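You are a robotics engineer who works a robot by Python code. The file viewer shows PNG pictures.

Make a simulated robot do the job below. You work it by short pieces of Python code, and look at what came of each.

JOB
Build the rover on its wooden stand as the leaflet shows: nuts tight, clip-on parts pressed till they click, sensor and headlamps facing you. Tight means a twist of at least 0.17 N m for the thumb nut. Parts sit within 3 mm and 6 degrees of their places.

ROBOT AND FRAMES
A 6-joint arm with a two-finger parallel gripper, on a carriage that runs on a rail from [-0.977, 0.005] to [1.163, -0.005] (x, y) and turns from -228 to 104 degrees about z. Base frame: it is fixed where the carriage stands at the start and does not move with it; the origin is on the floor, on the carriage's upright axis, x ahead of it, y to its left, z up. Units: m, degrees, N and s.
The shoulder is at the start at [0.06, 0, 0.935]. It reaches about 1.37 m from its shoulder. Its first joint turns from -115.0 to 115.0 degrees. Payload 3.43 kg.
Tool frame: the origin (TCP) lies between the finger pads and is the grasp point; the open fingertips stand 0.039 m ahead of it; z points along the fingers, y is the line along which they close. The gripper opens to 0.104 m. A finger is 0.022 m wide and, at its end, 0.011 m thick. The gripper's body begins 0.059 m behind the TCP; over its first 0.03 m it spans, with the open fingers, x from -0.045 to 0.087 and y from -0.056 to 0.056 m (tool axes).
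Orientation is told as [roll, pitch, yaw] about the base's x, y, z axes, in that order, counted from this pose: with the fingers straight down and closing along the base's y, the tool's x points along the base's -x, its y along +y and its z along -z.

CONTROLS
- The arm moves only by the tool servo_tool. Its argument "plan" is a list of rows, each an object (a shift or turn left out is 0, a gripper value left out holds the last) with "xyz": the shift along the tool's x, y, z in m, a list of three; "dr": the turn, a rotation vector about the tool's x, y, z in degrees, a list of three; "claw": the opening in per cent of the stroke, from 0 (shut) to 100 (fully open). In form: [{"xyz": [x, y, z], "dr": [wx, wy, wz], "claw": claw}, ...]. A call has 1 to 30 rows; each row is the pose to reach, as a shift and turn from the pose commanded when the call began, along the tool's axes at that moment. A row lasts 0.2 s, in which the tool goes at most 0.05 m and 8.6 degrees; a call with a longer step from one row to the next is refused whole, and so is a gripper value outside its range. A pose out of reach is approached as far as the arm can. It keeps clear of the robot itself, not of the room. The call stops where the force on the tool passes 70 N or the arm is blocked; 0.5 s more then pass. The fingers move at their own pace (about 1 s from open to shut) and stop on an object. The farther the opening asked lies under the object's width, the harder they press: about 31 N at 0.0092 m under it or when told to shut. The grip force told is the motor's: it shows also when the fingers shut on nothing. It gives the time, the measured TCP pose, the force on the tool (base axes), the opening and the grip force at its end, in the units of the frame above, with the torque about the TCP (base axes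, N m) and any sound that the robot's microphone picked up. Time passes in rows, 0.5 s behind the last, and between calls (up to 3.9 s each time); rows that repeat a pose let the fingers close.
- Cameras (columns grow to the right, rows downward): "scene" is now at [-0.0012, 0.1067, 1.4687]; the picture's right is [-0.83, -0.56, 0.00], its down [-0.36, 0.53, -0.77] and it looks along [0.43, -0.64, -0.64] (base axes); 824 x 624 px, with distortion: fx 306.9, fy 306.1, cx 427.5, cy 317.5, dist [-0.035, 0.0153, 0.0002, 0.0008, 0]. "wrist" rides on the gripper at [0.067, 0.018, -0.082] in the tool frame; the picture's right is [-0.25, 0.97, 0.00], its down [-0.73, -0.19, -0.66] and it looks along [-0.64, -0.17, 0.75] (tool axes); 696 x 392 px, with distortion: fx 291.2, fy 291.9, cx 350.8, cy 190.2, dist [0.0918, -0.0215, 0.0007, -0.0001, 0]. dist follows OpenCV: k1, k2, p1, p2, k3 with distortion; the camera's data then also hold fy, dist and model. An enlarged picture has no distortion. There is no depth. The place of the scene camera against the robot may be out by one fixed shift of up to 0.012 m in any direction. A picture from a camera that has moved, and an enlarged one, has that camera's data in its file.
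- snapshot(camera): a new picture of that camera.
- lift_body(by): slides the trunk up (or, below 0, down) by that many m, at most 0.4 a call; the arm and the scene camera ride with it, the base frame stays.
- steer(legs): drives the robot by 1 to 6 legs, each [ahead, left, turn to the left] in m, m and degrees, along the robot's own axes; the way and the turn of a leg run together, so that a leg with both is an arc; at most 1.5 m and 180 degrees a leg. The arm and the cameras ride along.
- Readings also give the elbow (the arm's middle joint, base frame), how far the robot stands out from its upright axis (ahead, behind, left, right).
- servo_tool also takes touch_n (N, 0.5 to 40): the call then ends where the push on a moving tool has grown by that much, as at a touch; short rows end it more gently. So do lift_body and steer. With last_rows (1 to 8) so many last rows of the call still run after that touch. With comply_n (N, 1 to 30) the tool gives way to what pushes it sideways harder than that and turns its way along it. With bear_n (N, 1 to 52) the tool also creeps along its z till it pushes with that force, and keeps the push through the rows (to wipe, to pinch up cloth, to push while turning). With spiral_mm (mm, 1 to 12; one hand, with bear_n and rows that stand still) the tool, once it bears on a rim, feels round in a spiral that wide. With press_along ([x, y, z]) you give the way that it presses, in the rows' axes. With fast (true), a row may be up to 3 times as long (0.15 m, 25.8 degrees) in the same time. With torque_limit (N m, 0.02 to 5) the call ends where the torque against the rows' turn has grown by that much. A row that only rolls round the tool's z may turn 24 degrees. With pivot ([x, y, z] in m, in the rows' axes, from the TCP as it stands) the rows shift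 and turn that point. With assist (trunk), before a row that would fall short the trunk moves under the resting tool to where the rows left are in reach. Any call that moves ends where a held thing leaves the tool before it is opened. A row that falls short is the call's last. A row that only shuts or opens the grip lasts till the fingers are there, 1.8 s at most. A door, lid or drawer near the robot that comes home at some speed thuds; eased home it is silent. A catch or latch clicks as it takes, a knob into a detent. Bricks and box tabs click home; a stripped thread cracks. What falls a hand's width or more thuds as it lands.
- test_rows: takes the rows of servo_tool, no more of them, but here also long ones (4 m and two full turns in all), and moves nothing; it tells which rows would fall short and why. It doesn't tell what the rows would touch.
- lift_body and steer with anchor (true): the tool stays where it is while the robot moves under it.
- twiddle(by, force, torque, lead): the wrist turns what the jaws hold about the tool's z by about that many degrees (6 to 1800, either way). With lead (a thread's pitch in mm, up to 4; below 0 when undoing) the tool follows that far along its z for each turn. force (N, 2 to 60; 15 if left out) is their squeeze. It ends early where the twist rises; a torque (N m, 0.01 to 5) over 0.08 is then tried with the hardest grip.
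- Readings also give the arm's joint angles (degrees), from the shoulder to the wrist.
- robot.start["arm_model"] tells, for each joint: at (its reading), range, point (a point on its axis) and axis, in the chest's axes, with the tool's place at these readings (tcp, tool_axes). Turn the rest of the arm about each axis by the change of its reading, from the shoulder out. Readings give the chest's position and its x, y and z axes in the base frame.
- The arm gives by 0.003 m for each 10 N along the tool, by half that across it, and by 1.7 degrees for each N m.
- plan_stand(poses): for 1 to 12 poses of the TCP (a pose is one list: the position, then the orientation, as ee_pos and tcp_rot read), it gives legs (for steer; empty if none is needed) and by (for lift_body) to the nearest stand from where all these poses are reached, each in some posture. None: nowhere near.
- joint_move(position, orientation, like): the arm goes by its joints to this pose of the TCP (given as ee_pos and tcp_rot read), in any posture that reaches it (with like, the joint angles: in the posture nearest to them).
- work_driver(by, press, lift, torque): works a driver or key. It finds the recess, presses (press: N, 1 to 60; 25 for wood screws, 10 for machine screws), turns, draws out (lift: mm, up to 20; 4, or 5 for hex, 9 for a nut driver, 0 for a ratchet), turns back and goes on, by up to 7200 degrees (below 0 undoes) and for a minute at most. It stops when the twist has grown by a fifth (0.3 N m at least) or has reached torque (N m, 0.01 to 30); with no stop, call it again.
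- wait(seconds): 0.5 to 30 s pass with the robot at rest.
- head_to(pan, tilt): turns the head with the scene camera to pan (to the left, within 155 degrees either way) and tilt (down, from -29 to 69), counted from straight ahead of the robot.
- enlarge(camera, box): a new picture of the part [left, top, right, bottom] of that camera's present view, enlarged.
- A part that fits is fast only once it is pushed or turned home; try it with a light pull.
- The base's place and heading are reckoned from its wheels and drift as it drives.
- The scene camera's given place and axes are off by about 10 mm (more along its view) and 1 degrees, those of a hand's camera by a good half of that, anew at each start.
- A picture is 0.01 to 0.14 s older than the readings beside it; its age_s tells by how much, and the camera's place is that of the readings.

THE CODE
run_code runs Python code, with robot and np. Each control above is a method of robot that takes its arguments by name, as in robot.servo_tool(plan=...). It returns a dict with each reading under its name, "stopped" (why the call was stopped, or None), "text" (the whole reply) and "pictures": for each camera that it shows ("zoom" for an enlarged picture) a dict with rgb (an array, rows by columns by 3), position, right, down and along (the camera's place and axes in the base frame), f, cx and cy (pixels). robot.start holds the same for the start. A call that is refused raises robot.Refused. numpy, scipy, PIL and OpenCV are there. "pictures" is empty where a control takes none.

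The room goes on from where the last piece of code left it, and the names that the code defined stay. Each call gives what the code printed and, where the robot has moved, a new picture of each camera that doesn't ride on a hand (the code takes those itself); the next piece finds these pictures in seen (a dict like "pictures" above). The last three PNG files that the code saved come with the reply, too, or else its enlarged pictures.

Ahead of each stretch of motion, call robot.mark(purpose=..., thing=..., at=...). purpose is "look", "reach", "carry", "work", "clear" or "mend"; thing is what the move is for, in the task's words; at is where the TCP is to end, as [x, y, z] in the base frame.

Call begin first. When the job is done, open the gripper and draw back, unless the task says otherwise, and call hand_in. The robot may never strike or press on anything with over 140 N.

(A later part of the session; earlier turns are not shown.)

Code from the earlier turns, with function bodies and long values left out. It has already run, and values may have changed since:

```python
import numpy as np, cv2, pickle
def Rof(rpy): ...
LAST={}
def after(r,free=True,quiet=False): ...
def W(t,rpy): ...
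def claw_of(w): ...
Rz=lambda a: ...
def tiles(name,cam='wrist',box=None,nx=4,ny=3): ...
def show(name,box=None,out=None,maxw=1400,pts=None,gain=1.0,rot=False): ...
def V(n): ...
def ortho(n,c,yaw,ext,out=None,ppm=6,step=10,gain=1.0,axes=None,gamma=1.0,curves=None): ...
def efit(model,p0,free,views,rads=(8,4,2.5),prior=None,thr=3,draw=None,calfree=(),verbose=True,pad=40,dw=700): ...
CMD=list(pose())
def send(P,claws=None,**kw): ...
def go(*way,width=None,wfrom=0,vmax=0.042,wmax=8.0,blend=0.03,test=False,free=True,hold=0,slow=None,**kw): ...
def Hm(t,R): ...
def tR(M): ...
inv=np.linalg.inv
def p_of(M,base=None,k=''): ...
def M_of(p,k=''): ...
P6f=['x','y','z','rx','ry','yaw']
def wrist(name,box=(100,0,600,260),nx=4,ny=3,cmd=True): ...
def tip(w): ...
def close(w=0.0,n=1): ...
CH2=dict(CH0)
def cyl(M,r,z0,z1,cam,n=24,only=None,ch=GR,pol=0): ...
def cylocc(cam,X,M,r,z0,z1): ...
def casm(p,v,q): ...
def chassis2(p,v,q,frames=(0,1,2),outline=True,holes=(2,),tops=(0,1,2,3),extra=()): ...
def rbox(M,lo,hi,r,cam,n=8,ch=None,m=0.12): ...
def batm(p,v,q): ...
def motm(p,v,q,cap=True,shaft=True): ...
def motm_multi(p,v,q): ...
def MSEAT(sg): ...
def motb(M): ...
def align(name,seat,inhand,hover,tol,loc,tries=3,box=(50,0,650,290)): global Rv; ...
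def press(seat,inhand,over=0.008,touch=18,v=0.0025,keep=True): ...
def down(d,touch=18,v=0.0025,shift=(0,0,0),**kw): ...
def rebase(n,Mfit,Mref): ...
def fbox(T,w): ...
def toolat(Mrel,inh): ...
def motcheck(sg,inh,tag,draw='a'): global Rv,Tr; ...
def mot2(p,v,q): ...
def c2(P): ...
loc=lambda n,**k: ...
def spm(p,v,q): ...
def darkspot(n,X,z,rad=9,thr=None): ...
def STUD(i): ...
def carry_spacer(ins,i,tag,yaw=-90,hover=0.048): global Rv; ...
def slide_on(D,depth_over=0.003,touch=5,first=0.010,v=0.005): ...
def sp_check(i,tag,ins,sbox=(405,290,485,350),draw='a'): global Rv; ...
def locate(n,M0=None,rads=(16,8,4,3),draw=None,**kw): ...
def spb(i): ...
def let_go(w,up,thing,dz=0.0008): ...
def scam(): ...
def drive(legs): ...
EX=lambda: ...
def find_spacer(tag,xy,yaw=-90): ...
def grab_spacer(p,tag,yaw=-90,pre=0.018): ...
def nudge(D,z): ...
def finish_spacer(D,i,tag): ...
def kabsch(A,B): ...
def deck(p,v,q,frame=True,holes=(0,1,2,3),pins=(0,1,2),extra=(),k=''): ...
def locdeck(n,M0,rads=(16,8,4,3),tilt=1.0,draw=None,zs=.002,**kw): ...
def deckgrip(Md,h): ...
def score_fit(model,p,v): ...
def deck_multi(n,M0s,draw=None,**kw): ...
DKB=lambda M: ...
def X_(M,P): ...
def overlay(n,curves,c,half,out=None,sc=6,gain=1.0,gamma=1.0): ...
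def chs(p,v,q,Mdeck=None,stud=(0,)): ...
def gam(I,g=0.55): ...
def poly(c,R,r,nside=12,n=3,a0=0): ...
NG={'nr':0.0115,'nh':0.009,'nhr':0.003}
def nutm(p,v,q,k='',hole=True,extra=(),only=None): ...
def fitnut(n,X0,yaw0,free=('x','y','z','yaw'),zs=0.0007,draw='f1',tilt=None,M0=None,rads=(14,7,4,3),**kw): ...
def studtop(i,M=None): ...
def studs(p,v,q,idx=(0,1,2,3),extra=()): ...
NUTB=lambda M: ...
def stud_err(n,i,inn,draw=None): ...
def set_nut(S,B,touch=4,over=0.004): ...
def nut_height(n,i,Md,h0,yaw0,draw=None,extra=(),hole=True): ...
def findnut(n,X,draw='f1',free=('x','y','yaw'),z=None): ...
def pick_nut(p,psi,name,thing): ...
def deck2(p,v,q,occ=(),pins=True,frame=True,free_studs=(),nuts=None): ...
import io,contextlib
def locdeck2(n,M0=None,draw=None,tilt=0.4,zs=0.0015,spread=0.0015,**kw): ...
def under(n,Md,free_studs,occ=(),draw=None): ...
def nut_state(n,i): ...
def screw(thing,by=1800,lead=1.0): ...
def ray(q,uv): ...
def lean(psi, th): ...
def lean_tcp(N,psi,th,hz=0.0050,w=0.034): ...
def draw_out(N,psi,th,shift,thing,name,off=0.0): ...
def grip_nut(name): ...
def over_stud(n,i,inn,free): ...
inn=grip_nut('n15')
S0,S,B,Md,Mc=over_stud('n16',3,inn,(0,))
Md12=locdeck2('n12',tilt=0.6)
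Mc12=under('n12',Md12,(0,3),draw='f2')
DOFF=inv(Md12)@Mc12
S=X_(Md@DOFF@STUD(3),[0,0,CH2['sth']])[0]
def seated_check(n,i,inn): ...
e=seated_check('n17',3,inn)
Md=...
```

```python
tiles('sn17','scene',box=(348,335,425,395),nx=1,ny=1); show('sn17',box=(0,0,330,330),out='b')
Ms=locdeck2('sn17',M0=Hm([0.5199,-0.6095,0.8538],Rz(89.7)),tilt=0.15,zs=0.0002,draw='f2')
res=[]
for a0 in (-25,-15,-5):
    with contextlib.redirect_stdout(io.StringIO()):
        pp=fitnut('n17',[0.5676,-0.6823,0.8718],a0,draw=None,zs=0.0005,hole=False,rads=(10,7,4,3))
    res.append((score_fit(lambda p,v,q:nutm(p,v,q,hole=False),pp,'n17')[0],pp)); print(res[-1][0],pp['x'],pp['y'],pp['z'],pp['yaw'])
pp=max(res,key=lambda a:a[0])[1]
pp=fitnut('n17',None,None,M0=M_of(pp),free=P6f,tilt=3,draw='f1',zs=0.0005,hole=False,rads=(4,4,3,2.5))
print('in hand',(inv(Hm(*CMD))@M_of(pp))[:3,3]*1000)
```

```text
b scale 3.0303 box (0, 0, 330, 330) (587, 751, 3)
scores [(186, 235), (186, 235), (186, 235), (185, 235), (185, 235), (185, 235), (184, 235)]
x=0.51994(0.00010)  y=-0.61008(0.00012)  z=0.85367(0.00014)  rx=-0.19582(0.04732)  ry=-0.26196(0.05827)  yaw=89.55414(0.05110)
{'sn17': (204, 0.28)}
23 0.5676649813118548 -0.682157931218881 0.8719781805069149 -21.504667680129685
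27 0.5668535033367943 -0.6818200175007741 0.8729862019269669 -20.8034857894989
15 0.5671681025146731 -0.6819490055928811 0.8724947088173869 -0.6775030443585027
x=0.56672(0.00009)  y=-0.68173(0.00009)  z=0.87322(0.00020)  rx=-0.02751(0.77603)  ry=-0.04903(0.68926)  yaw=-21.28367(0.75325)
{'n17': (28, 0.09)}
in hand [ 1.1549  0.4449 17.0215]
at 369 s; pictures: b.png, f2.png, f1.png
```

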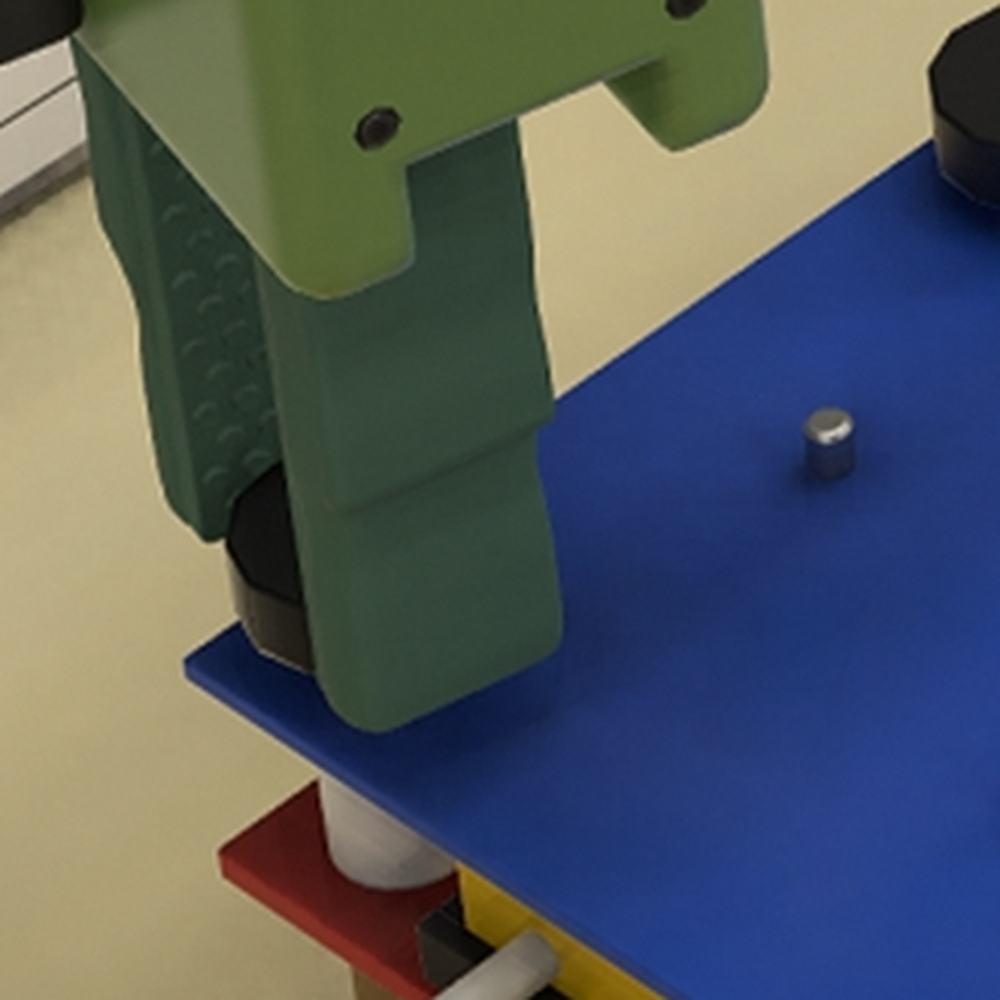

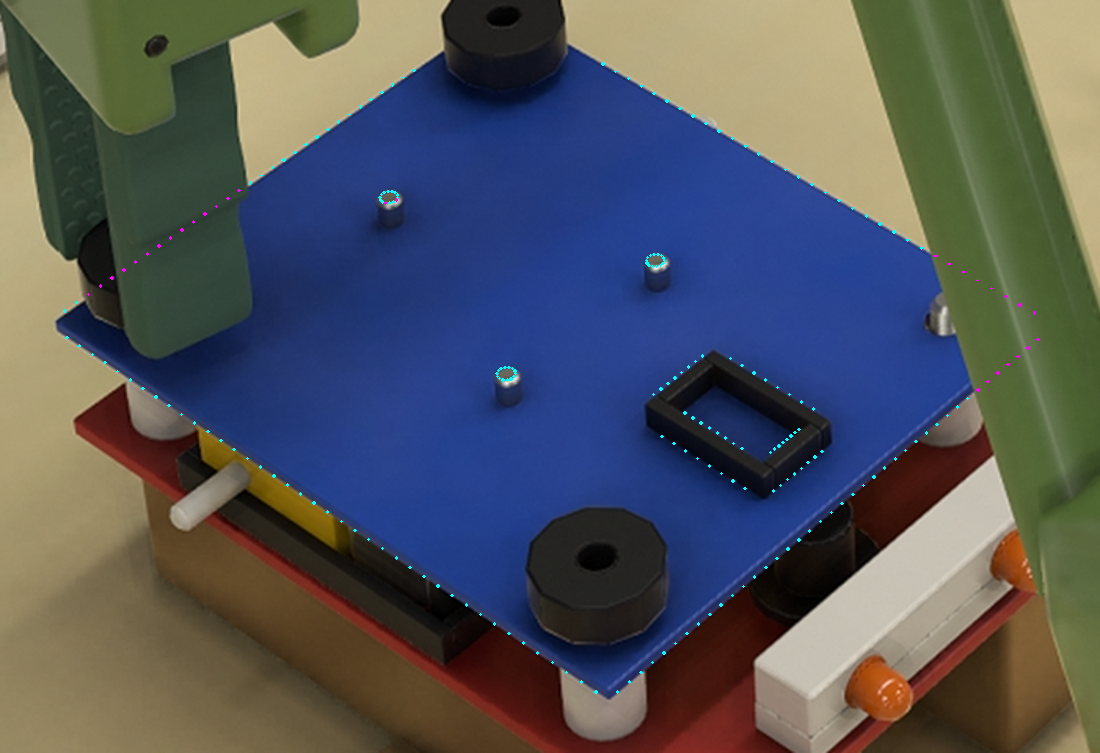

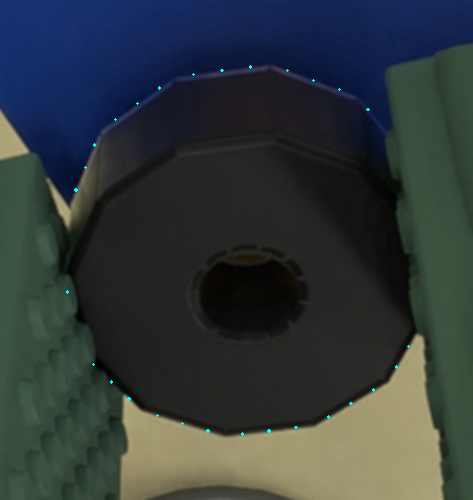

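```python
def nut_scene(n,i,Ms,h0,a0,extra=(),draw=None):
    B=Ms@DOFF@STUD(i); c=X_(B,[0,0,0.0259])[0]; q=V(n); rt=np.array(q['right']); rt=rt-rt[2]*np.array([0,0,1]); rt/=np.linalg.norm(rt)
    def m(p,v,q):
        pp=p_of(Hm(c+[0,0,p['h']]+rt*p['s'],Rz(p['a'])),NG); return nutm(pp,v,q,extra=extra,hole=False)
    p=efit(m,{'h':h0,'s':0,'a':a0},['h','s','a'],[n],rads=(8,5,3,2.5),prior={'h':(h0,0.003),'s':(0,0.002),'a':(a0,6)},draw=draw,dw=400)
    print(rt); return p
T=Hm(CMD[0]+[-0.0015,0.0005,0],CMD[1])
FB=[(T,np.array([-0.012,0.011,-0.06]),np.array([0.012,0.026,0.027]))]
p=nut_scene('sn17',3,Ms,0.0178,-21,extra=FB,draw='f1')
p=nut_scene('sn17',1,Ms,0.0135,7,draw='f2')
tiles('sn17b','scene',box=(372,328,398,354),nx=1,ny=1)
p=nut_scene('sn17b',2,Ms,0.0135,22,draw='f3')
```

```text
h=0.01638(0.00019)  s=-0.00020(0.00011)  a=-20.84051(2.73171)
{'sn17': (12, 0.28)}
[-0.6156  0.7881  0.    ]
h=0.01240(0.00015)  s=0.00007(0.00010)  a=7.45295(1.94927)
{'sn17': (36, 0.45)}
[-0.6156  0.7881  0.    ]
h=0.01340(0.00007)  s=0.00039(0.00008)  a=22.38093(1.77630)
{'sn17b': (33, 0.26)}
[-0.6156  0.7881  0.    ]
at 369 s; pictures: f1.png, f2.png, f3.png
```

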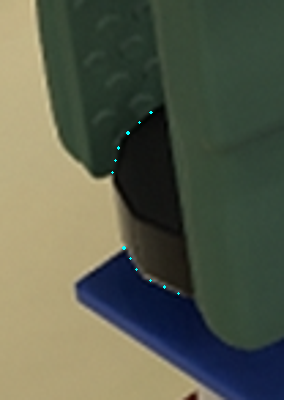

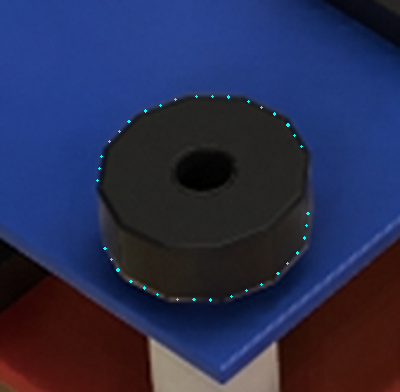

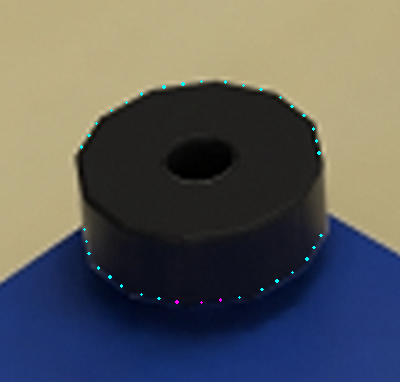

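```python
r=screw('third thumb nut')
if r['stopped'] is None:
    r=screw('third thumb nut',by=720,lead=0.5)
wrist('n18',box=(0,0,696,300),nx=5,ny=3); show('n18',out='a')
Md=nut_state('n18',3)
```

```text
t 434.2 pos [ 0.5674 -0.6821  0.8849] rpy [ 0.28 -0.93 94.34] F [0.7, 0.2, 0.0] T [-0.01, -0.01, -0.01] w 0.0351 gf 0.0 J [-15.2, 33.9, 0.0, 117.7, -1.5, 29.2, 155.1] stop None ['mean force: [-0.03, -0.14, 0.16]', 'fingers rolled: 1330.0', 'strokes: 8']
t 454.9 pos [ 0.5683 -0.6829  0.8843] rpy [  -0.96   -0.17 -173.28] F [0.9, -0.4, 0.1] T [0.01, 0.01, 0.03] w 0.0351 gf 0.0 J [-15.2, 33.9, 0.0, 117.6, -1.2, 29.1, 62.4] stop the twist at the wrist rose to the torque asked for ['mean force: [0.21, -0.03, 0.01]', 'fingers rolled: 142.0', 'strokes: 3', 'stopped: the twist at the wrist rose to the torque asked for']
a scale 0.5551 box (0, 0, 2522, 1143) (1143, 2522, 3)
scores [(153, 178), (153, 178), (153, 178), (153, 178), (152, 178), (152, 178), (76, 195)]
x=0.52056(0.00005)  y=-0.61164(0.00002)  z=0.85319(0.00005)  rx=-0.28041(0.04046)  ry=-0.11513(0.04499)  yaw=90.00506(0.03072)
{'n18': (171, 0.21)}
  h 13.63 a 3.3;  h 13.69 a 13.5;  h 13.7 a 14.3;
TCP vs stud foot mm [ 0.0329 -0.6303 31.0041] tilt 0.99
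at 455 s; pictures: scene, a.png
```

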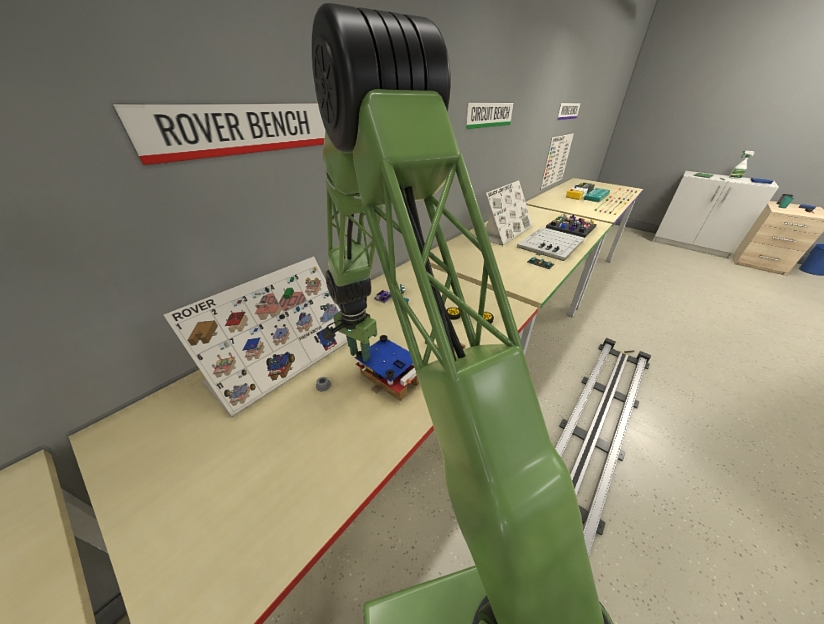

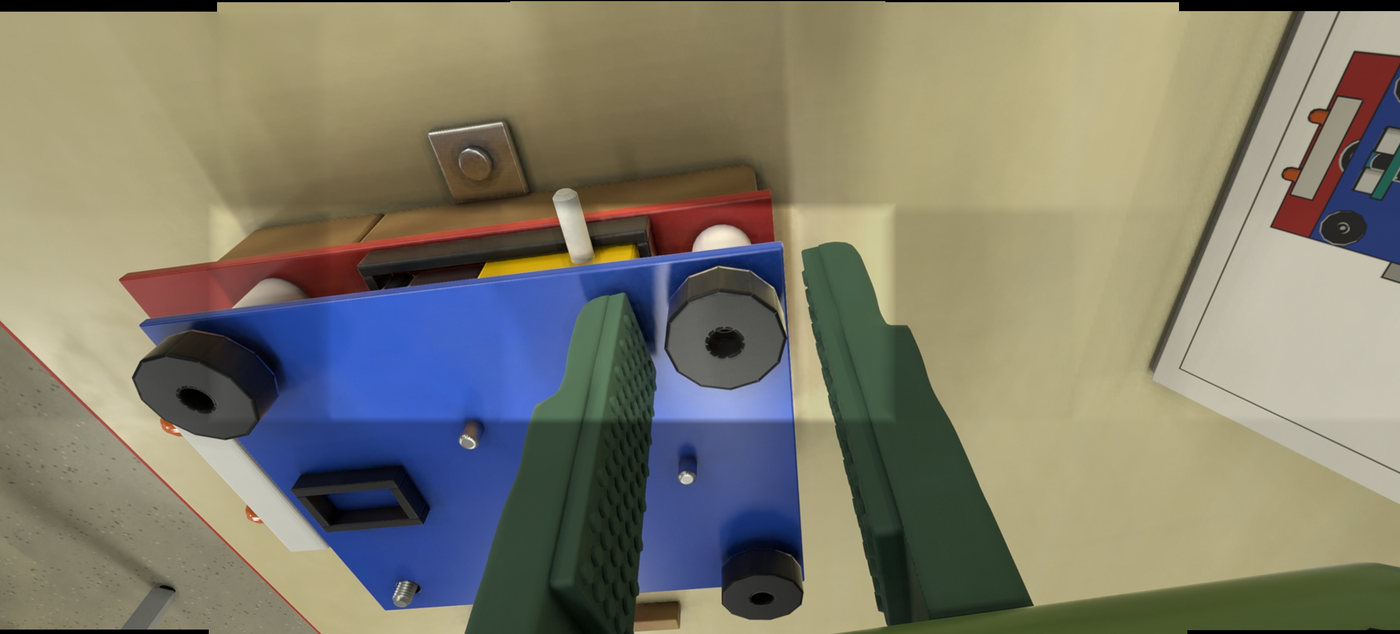

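```python
NUTS_ON=[2,1,3]
ROV=Hm([0.5212,-0.6104,0.8279],Rz(90.0))
def boxpts(M,lo,hi,s=0.002):
    g=[np.linspace(a,b,max(2,int((b-a)/s)+1)) for a,b in zip(lo,hi)]
    P=np.stack(np.meshgrid(*g,indexing='ij'),-1).reshape(-1,3); return X_(M,P)
def cylpts(M,r,z0,z1,s=0.002):
    a=np.linspace(0,2*np.pi,24,endpoint=False); zs=np.linspace(z0,z1,max(2,int((z1-z0)/s)+1))
    return X_(M,np.array([[rr*np.cos(t),rr*np.sin(t),z] for z in zs for t in a for rr in (r,r/2)]))
from scipy.spatial.transform import Rotation as Rot
def RX(a): return Rot.from_euler('x',a,degrees=True).as_matrix()
def RY(a): return Rot.from_euler('y',a,degrees=True).as_matrix()
OBS={'chassis':boxpts(ROV,(-0.0847,-0.0597,-0.0034),(0.0847,0.0597,0)),
     'deck':boxpts(ROV,(-0.0852,-0.0597,0.0225),(0.0597,0.0597,0.0259)),
     'stand':boxpts(ROV,(-0.0812,-0.0497,-0.047),(0.0812,0.0497,-0.0034),0.005),
     'shaftL':cylpts(ROV@Hm([-0.040,0,0.011],RX(-90)),0.0027,0.055,0.0715),
     'shaftR':cylpts(ROV@Hm([-0.040,0,0.011],RX(90)),0.0027,0.055,0.0715)}
for i in range(4): OBS['nut%d'%i]=cylpts(ROV@STUD(i),0.0123,0.030,0.0395)
def toolboxes(w):
    t=tip(w)+0.0014; B=[]
    for s in (1,-1):
        for (hx,th,z0,z1) in ((0.0115,0.0115,t-0.022,t),(0.0135,0.019,-0.06,t-0.022)):
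            y=sorted([s*w/2,s*(w/2+th)]); B.append(('finger%+d'%s,(-hx,y[0],z0),(hx,y[1],z1)))
    B.append(('body',(-0.045,-0.056,-0.13),(0.087,0.056,-0.059)))
    B.append(('cam',(0.06,-0.02,-0.13),(0.11,0.05,-0.07)))
    return B
def clearance(t,R,w,obs=None,top=4):
    out=[]; 
    for k,P in (OBS if obs is None else obs).items():
        Q=(P-t)@R
        for nm,lo,hi in toolboxes(w):
            d=np.maximum(np.maximum(np.array(lo)-Q,Q-np.array(hi)),0); out.append((round(float(np.linalg.norm(d,axis=1).min()*1000),1),k,nm))
    return sorted(out)[:top]
pA=findnut('n3',[0.4488,-0.680],z=0.7922,draw=None)
NA=np.array([0.4492,-0.6795,0.7922])
for ps in (-8,22):
    for th in (12,15,18,22):
        t,R=lean_tcp(NA,ps,th); print(ps,th,clearance(t,R,0.034),clearance(t-R[:,2]*0.026,R,0.034,top=1))
```

```text
x=0.44896(0.00008)  y=-0.68047(0.00005)  yaw=-6.88585(1.37768)
{'n3': (34, 1.09)}
-8 12 [(0.0, 'shaftL', 'finger+1'), (1.0, 'chassis', 'finger+1'), (6.4, 'deck', 'finger+1'), (6.9, 'stand', 'finger+1')] [(0.0, 'shaftL', 'finger+1')]
-8 15 [(0.0, 'shaftL', 'finger+1'), (2.7, 'chassis', 'finger+1'), (7.0, 'stand', 'finger+1'), (9.3, 'stand', 'finger+1')] [(0.0, 'shaftL', 'finger+1')]
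-8 18 [(0.0, 'shaftL', 'finger+1'), (4.4, 'chassis', 'finger+1'), (7.1, 'stand', 'finger+1'), (10.5, 'stand', 'finger+1')] [(0.0, 'shaftL', 'finger+1')]
-8 22 [(0.8, 'shaftL', 'finger+1'), (6.5, 'chassis', 'finger+1'), (6.9, 'stand', 'finger+1'), (11.9, 'stand', 'finger+1')] [(0.8, 'shaftL', 'finger+1')]
22 12 [(0.0, 'chassis', 'finger-1'), (4.4, 'stand', 'finger-1'), (4.5, 'deck', 'finger-1'), (6.8, 'shaftL', 'finger+1')] [(1.3, 'chassis', 'finger-1')]
22 15 [(1.0, 'chassis', 'finger-1'), (4.6, 'stand', 'finger-1'), (7.5, 'deck', 'finger-1'), (8.1, 'stand', 'finger-1')] [(3.0, 'chassis', 'finger-1')]
22 18 [(2.7, 'chassis', 'finger-1'), (4.7, 'stand', 'finger-1'), (9.2, 'stand', 'finger-1'), (10.5, 'deck', 'finger-1')] [(4.7, 'chassis', 'finger-1')]
22 22 [(4.4, 'stand', 'finger-1'), (4.9, 'chassis', 'finger-1'), (10.7, 'stand', 'finger-1'), (13.9, 'nut2', 'body')] [(6.9, 'chassis', 'finger-1')]
at 455 s; pictures: none, as the robot has not moved
```

```python
for ps in (10,14,18,22):
    for th in (20,24):
        for off in (0,0.003):
            t,R=lean_tcp(NA,ps,th,hz=0.0058); t=t+R[:,0]*off; print(ps,th,off,clearance(t,R,0.033,top=3),clearance(t-R[:,2]*0.026,R,0.033,top=1))
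```

```text
10 20 0 [(7.4, 'chassis', 'finger-1'), (7.7, 'shaftL', 'finger+1'), (8.2, 'stand', 'finger-1')] [(8.0, 'shaftL', 'finger+1')]
10 20 0.003 [(10.4, 'chassis', 'finger-1'), (10.7, 'shaftL', 'finger+1'), (11.2, 'stand', 'finger-1')] [(10.9, 'shaftL', 'finger+1')]
10 24 0 [(8.2, 'stand', 'finger-1'), (9.4, 'chassis', 'finger-1'), (10.6, 'shaftL', 'finger+1')] [(11.2, 'shaftL', 'finger+1')]
10 24 0.003 [(11.1, 'stand', 'finger-1'), (12.4, 'chassis', 'finger-1'), (13.6, 'shaftL', 'finger+1')] [(14.1, 'shaftL', 'finger+1')]
14 20 0 [(6.2, 'chassis', 'finger-1'), (7.1, 'stand', 'finger-1'), (9.5, 'shaftL', 'finger+1')] [(8.2, 'chassis', 'finger-1')]
14 20 0.003 [(9.2, 'chassis', 'finger-1'), (10.0, 'stand', 'finger-1'), (12.5, 'shaftL', 'finger+1')] [(11.2, 'chassis', 'finger-1')]
14 24 0 [(7.0, 'stand', 'finger-1'), (8.3, 'chassis', 'finger-1'), (12.3, 'shaftL', 'finger+1')] [(10.3, 'chassis', 'finger-1')]
14 24 0.003 [(9.9, 'stand', 'finger-1'), (11.3, 'chassis', 'finger-1'), (15.3, 'shaftL', 'finger+1')] [(13.3, 'chassis', 'finger-1')]
18 20 0 [(5.0, 'chassis', 'finger-1'), (5.8, 'stand', 'finger-1'), (11.2, 'shaftL', 'finger+1')] [(7.0, 'chassis', 'finger-1')]
18 20 0.003 [(8.0, 'chassis', 'finger-1'), (8.8, 'stand', 'finger-1'), (13.7, 'nut2', 'body')] [(10.0, 'chassis', 'finger-1')]
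18 24 0 [(5.8, 'stand', 'finger-1'), (7.1, 'chassis', 'finger-1'), (13.0, 'stand', 'finger-1')] [(9.1, 'chassis', 'finger-1')]
18 24 0.003 [(8.7, 'stand', 'finger-1'), (10.1, 'chassis', 'finger-1'), (15.8, 'stand', 'finger-1')] [(12.1, 'chassis', 'finger-1')]
22 20 0 [(3.8, 'chassis', 'finger-1'), (4.6, 'stand', 'finger-1'), (10.2, 'stand', 'finger-1')] [(5.8, 'chassis', 'finger-1')]
22 20 0.003 [(6.8, 'chassis', 'finger-1'), (7.6, 'stand', 'finger-1'), (13.1, 'stand', 'finger-1')] [(8.8, 'chassis', 'finger-1')]
22 24 0 [(4.5, 'stand', 'finger-1'), (5.9, 'chassis', 'finger-1'), (11.6, 'stand', 'finger-1')] [(7.9, 'chassis', 'finger-1')]
22 24 0.003 [(7.4, 'stand', 'finger-1'), (8.9, 'chassis', 'finger-1'), (14.5, 'stand', 'finger-1')] [(10.9, 'chassis', 'finger-1')]
at 455 s; pictures: none, as the robot has not moved
```

```python
def path_clear(way,w,obs=None,n=12):
    from scipy.spatial.transform import Slerp
    P=[tuple(CMD)]+list(way); worst=[]
    for (t0,R0),(t1,R1) in zip(P[:-1],P[1:]):
        sl=Slerp([0,1],Rot.from_matrix([R0,R1]))
        worst.append(min(clearance(t0+(t1-t0)*s,sl(s).as_matrix(),w,obs,top=1)[0] for s in np.linspace(0.1,1,n)))
    return worst
tA,RA=lean_tcp(NA,10,20,hz=0.0058,w=0.033); hov=tA-RA[:,2]*0.026
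way=[W(CMD[0]+[0,0,0.030],-173),W([0.49,-0.688,0.925],lean(-90,4)),W([0.415,-0.688,0.905],lean(-12,16)),W(tA-RA[:,2]*0.060,RA),W(hov,RA)]
print(path_clear(way,0.035))
robot.mark(purpose='reach',thing='fourth thumb nut',at=[float(v) for v in tA])
pc=path_clear(way,0.035)
if min(c[0] for c in pc[1:])>5:
    r=go(*way,width=0.033,wfrom=3,blend=0.015)
    wrist('n19',box=(100,0,600,280),nx=4,ny=3); show('n19',out='a',maxw=1100)
    p=findnut('n19',NA,z=0.7922)
    p=fitnut('n19',[p['x'],p['y'],p['z']],p['yaw'],free=('x','y','z','yaw'),zs=0.002,draw=None,rads=(4,4,3,2.5),hole=False)
```

```text
[(4.8, 'nut3', 'finger-1'), (20.7, 'nut3', 'finger+1'), (18.6, 'nut2', 'finger+1'), (14.7, 'shaftL', 'finger+1'), (7.9, 'shaftL', 'finger+1')]
Traceback (most recent call last):
  File "code157", line 14, in <module>
    r=go(*way,width=0.033,wfrom=3,blend=0.015)
RuntimeError: would fall short: row 25, 26 (row 25: joint 6 at its end (1 is at the shoulder); short by 0.003 m and 45.0 degrees; another posture of the arm reaches the last pose; with assist the robot looks for a place from which the rows are in reach)
at 455 s; pictures: scene
```

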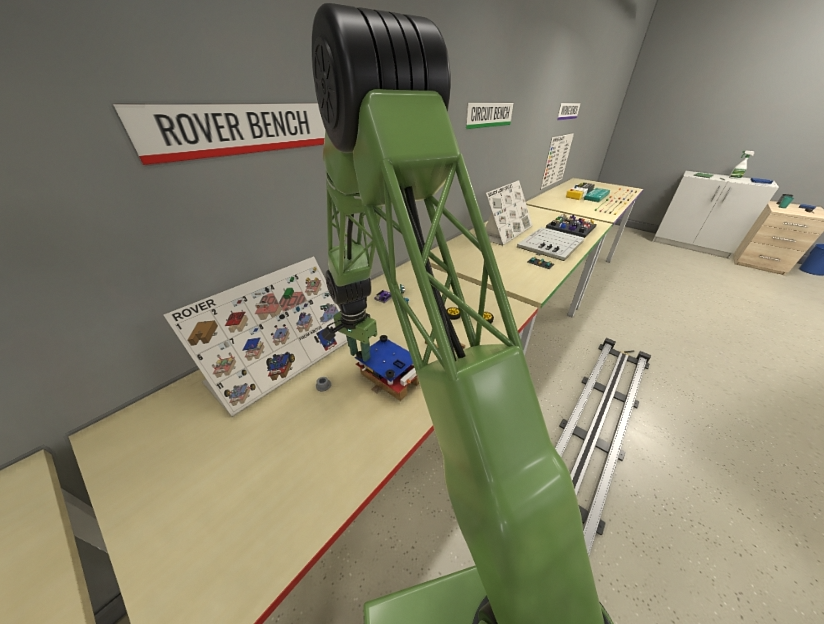

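```python
robot.mark(purpose='clear',thing='third thumb nut',at=[float(v) for v in CMD[0]+[-0.01,0,0.036]])
r=go(W(CMD[0]+[0,0,0.020],-173),W(CMD[0]+[-0.01,0,0.036],-158),blend=0.008)
robot.mark(purpose='reach',thing='fourth thumb nut',at=[float(v) for v in tA])
r=go(*way[1:],width=0.033,blend=0.015)
wrist('n19',box=(100,0,600,280),nx=4,ny=3); show('n19',out='a',maxw=1100)
p=findnut('n19',NA,z=0.7922)
p=fitnut('n19',[p['x'],p['y'],p['z']],p['yaw'],free=('x','y','z','yaw'),zs=0.002,draw=None,rads=(4,4,3,2.5),hole=False)
```

```text
t 456.1 pos [ 0.5582 -0.6827  0.9219] rpy [   0.08    0.12 -158.3 ] F [-0.2, -0.7, 0.5] T [0.0, 0.01, 0.02] w 0.0351 gf 0.1 J [-14.2, 31.4, 0.0, 116.2, 0.1, 32.3, 45.2] stop None ["joints allow a turn about the tool's z of: [120.0, -210.0]"]
   meas-cmd mm [-0.12  0.2   1.63] deg [-0.03 -0.14 -0.3 ]
t 461.3 pos [ 0.4319 -0.6827  0.8365] rpy [ -0.16 -19.85   9.71] F [-0.3, -0.6, -0.7] T [0.02, -0.01, -0.01] w 0.033 gf 0.0 J [-1.2, 43.5, 0.0, 104.4, 18.8, 48.0, -150.1] stop None ["joints allow a turn about the tool's z of: [320.0, -20.0]"]
   meas-cmd mm [-0.32 -0.24  0.01] deg [-0.17  0.12 -0.34]
a scale 0.5653 box (0, 0, 1946, 1118) (1118, 1946, 3)
x=0.44951(0.00004)  y=-0.68070(0.00004)  yaw=-6.49923(1.09052)
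{'n19': (36, 0.51)}
x=0.45002(0.00023)  y=-0.68066(0.00005)  z=0.79165(0.00023)  yaw=-6.70717(1.08666)
{'n19': (35, 0.26)}
at 461 s; pictures: scene, a.png, f1.png
```

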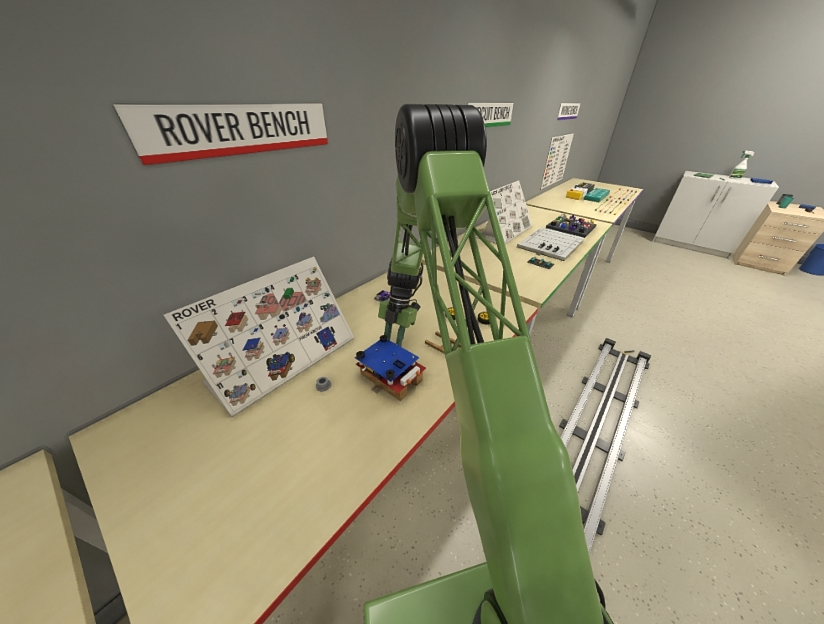

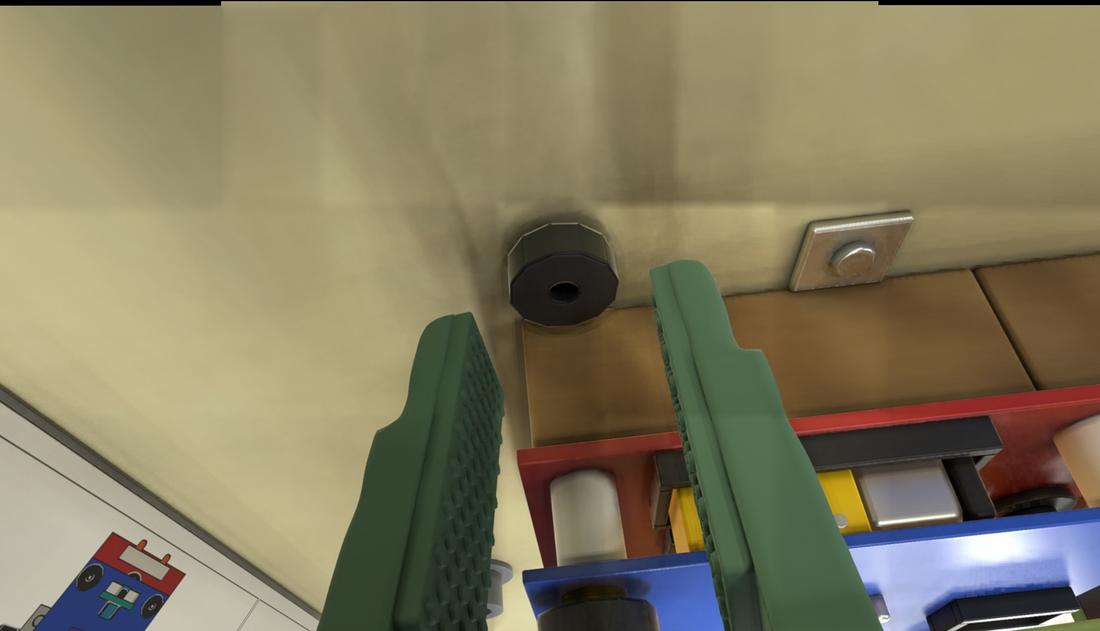

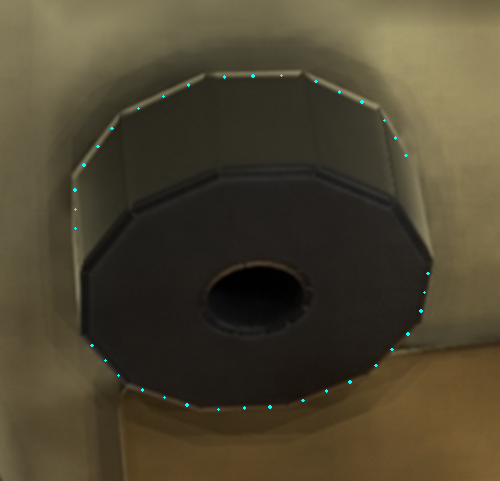

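```python
tiles('n19b','wrist',box=(320,230,420,300),nx=1,ny=1); show('n19b',out='b',maxw=900,gain=1.6)
NA=np.array([p['x']-0.0003,p['y'],p['z']+0.0003]); thing='fourth thumb nut'
t,R=lean_tcp(NA,10,20,hz=0.0056,w=0.033); print(clearance(t,R,0.033))
robot.mark(purpose='reach',thing=thing,at=[float(v) for v in t])
go(W(t-R[:,2]*0.014,R),W(t,R),vmax=0.012,blend=0.004)
close(0.018)
assert 0.022<LAST['grip_width']<0.0265
s=np.array([-0.048,-0.004,0])
robot.mark(purpose='carry',thing=thing,at=[float(v) for v in t+s])
go(W(t+0.15*s+[0,0,0.005],R),W(t+0.85*s+[0,0,0.005],R),W(t+s+[0,0,0.0003],R),vmax=0.02,blend=0.004,free=False)
after(send([tuple(CMD)],[claw_of(0.034)]),False)
wrist('n20',box=(250,60,450,220),nx=2,ny=1); show('n20',out='a',maxw=900)
pp=findnut('n20',NA+s,z=NA[2])
pp=fitnut('n20',[pp['x'],pp['y'],pp['z']],pp['yaw'],free=('x','y','z','yaw'),zs=0.001,draw='f1',rads=(4,4,3,2.5),hole=False)
```

```text
b scale 1.6854 box (0, 0, 534, 369) (369, 534, 3)
[(7.2, 'chassis', 'finger-1'), (7.5, 'shaftL', 'finger+1'), (8.1, 'stand', 'finger-1'), (12.5, 'chassis', 'finger+1')]
t 462.5 pos [ 0.4402 -0.6817  0.8112] rpy [ -0.15 -19.86   9.63] F [0.0, -0.2, -0.2] T [0.01, -0.04, 0.01] w 0.033 gf 0.1 J [-1.8, 44.9, 0.0, 105.7, 19.8, 45.5, -150.9] stop None ["joints allow a turn about the tool's z of: [320.0, -20.0]"]
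   meas-cmd mm [-1.28  0.36 -0.64] deg [-0.16  0.12 -0.42]
t 463.3 pos [ 0.4402 -0.6818  0.811 ] rpy [ -0.15 -19.85   9.63] F [0.6, 0.2, 0.2] T [0.04, -0.01, 0.01] w 0.0235 gf 15.0 J [-1.8, 44.9, 0.0, 105.7, 19.8, 45.4, -150.9] stop None ['mean force: [-0.26, -0.15, 0.25]', "joints allow a turn about the tool's z of: [320.0, -20.0]"]
t 464.5 pos [ 0.3935 -0.6862  0.8118] rpy [ -0.13 -19.79   9.64] F [-0.3, -0.9, -0.2] T [0.0, -0.02, 0.0] w 0.0235 gf 15.6 J [0.8, 46.4, 0.0, 101.1, 17.9, 48.9, -151.3] stop None ["joints allow a turn about the tool's z of: [320.0, -20.0]"]
   meas-cmd mm [-0.05 -0.11 -0.37] deg [-0.15  0.19 -0.4 ]
t 465.0 pos [ 0.3936 -0.6862  0.8118] rpy [ -0.12 -19.73   9.63] F [-0.3, 0.0, 0.0] T [0.0, 0.03, 0.02] w 0.0341 gf 0.0 J [0.8, 46.4, 0.0, 101.1, 17.8, 48.8, -151.2] stop None ['mean force: [-0.31, 0.02, -0.24]', "joints allow a turn about the tool's z of: [320.0, -20.0]"]
a scale 1.8828 box (0, 0, 478, 381) (381, 478, 3)
x=0.40111(0.00007)  y=-0.68448(0.00005)  yaw=-10.31611(1.56556)
{'n20': (36, 0.42)}
x=0.40166(0.00027)  y=-0.68446(0.00007)  z=0.79150(0.00021)  yaw=-10.25038(1.57060)
{'n20': (36, 0.24)}
at 465 s; pictures: scene, b.png, a.png, f1.png
```

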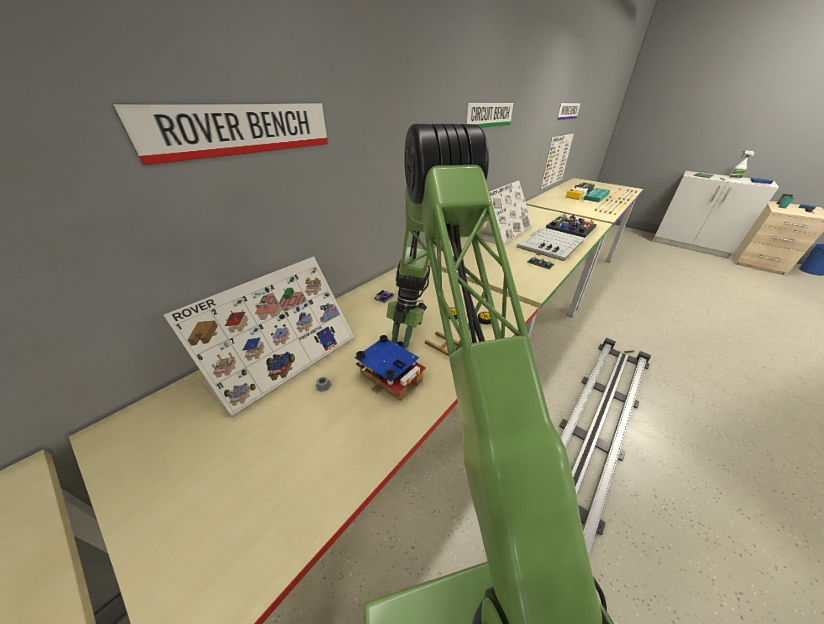

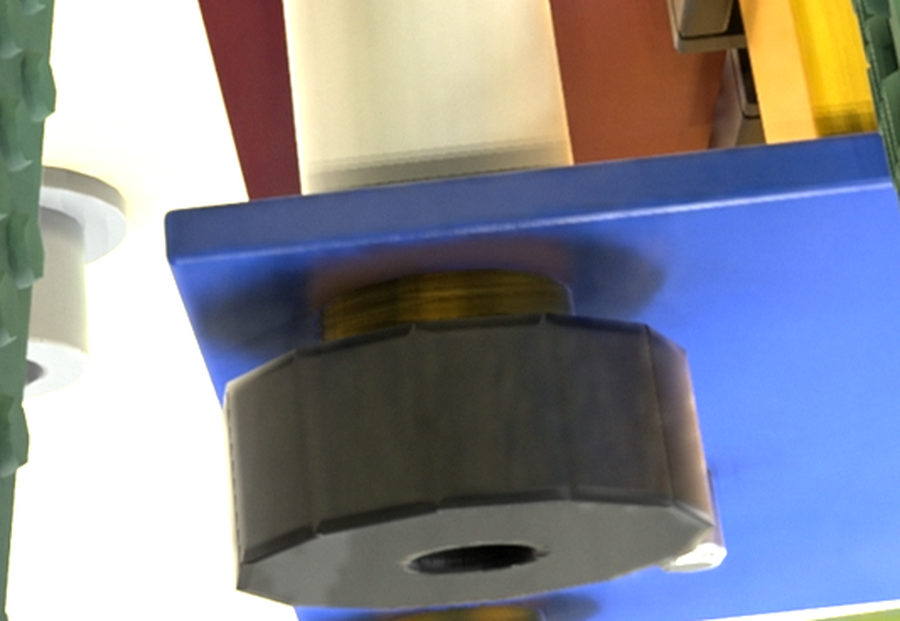

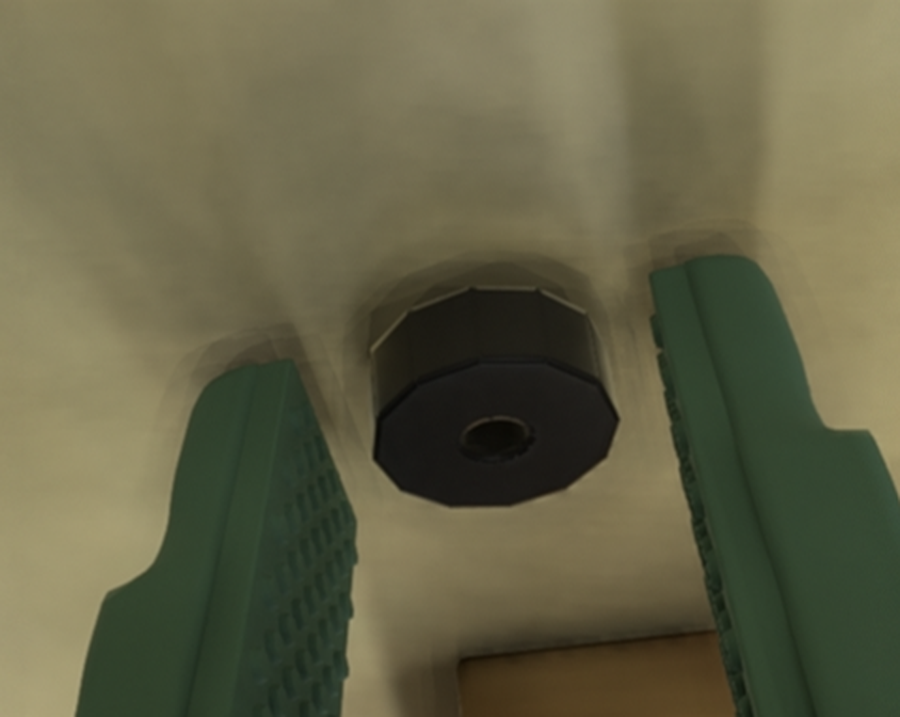

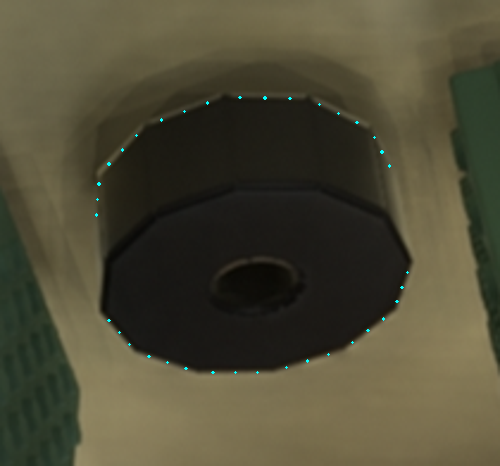

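```python
t2=np.array([pp['x']-0.0002,pp['y'],pp['z']+0.0002+0.0182])
print(clearance(t2,Rof([0,0,10]),0.034))
robot.mark(purpose='reach',thing=thing,at=[float(v) for v in t2])
go(W(t2,10),wmax=6,vmax=0.01)
inn=grip_nut('n21')
S=studtop(0)
robot.mark(purpose='carry',thing=thing,at=[float(S[0]),float(S[1]),0.890])
way=[W(t2+[0,0.012,0.06],8),W([0.42,-0.62,0.91],0),W([S[0]-0.008,S[1]-0.008,0.912],-12),W([S[0],S[1],0.8965],-15)]
print(path_clear(way,0.024))
r=go(*way,blend=0.02)
wrist('n22',box=(0,0,696,300),nx=5,ny=3); show('n22',out='a')
S0,S,B,Md,Mc=over_stud('n22',0,inn,())
```

```text
[(15.1, 'nut2', 'body'), (19.4, 'deck', 'body'), (28.6, 'shaftL', 'body'), (39.5, 'shaftL', 'finger+1')]
t 466.4 pos [ 0.4003 -0.6853  0.8102] rpy [-0.23 -0.2   9.94] F [0.8, -0.8, 0.3] T [0.0, -0.02, 0.02] w 0.0341 gf 0.0 J [-3.2, 42.9, 0.0, 109.2, 0.6, 27.9, -134.3] stop None ["joints allow a turn about the tool's z of: [300.0, -40.0]"]
   meas-cmd mm [-1.19 -0.88  0.28] deg [-0.2  -0.23 -0.06]
t 466.9 pos [ 0.4004 -0.6853  0.8102] rpy [-0.23 -0.19  9.95] F [-0.6, 0.4, 0.7] T [0.03, -0.01, 0.0] w 0.0234 gf 20.2 J [-3.2, 42.9, 0.0, 109.2, 0.5, 27.9, -134.2] stop None ['mean force: [-0.26, 0.28, -0.25]', "joints allow a turn about the tool's z of: [300.0, -40.0]"]
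x=0.40177(0.00016)  y=-0.68421(0.00006)  z=0.79225(0.00024)  yaw=18.89814(1.17099)
{'n21': (27, 0.11)}
in hand mm [-0.3512  0.1936 17.6527]
[(16.6, 'nut2', 'body'), (35.6, 'shaftL', 'finger-1'), (18.1, 'nut0', 'finger+1'), (3.3, 'nut0', 'finger+1')]
t 468.8 pos [ 0.4732 -0.5639  0.8984] rpy [ -0.22   0.03 -14.98] F [-0.6, 0.1, 0.3] T [0.0, -0.02, 0.01] w 0.0234 gf 20.2 J [-2.7, 29.9, 0.0, 125.2, 0.1, 24.6, -109.4] stop None ["joints allow a turn about the tool's z of: [280.0, -60.0]"]
   meas-cmd mm [-1.2   1.57  1.91] deg [-0.2   0.09  0.02]
a scale 0.5551 box (0, 0, 2522, 1143) (1143, 2522, 3)
scores [(94, 107), (94, 107), (94, 107), (94, 107), (94, 107), (94, 107), (94, 107)]
x=0.52214(0.00007)  y=-0.61174(0.00007)  z=0.85209(0.00010)  rx=-0.00728(0.06440)  ry=-0.13902(0.04797)  yaw=90.06440(0.03960)
{'n22': (96, 0.12)}
u=0.00071(0.00003)  v=-0.00088(0.00003)  a=-0.21862(0.02479)
{'n22': (103, 0.49)}
stud-nut mm by deck [ 0.8213 -1.1261 -8.3929] by chassis [ 1.549  -0.6173 -8.3916]
at 469 s; pictures: scene, a.png, f1.png, f2.png
```

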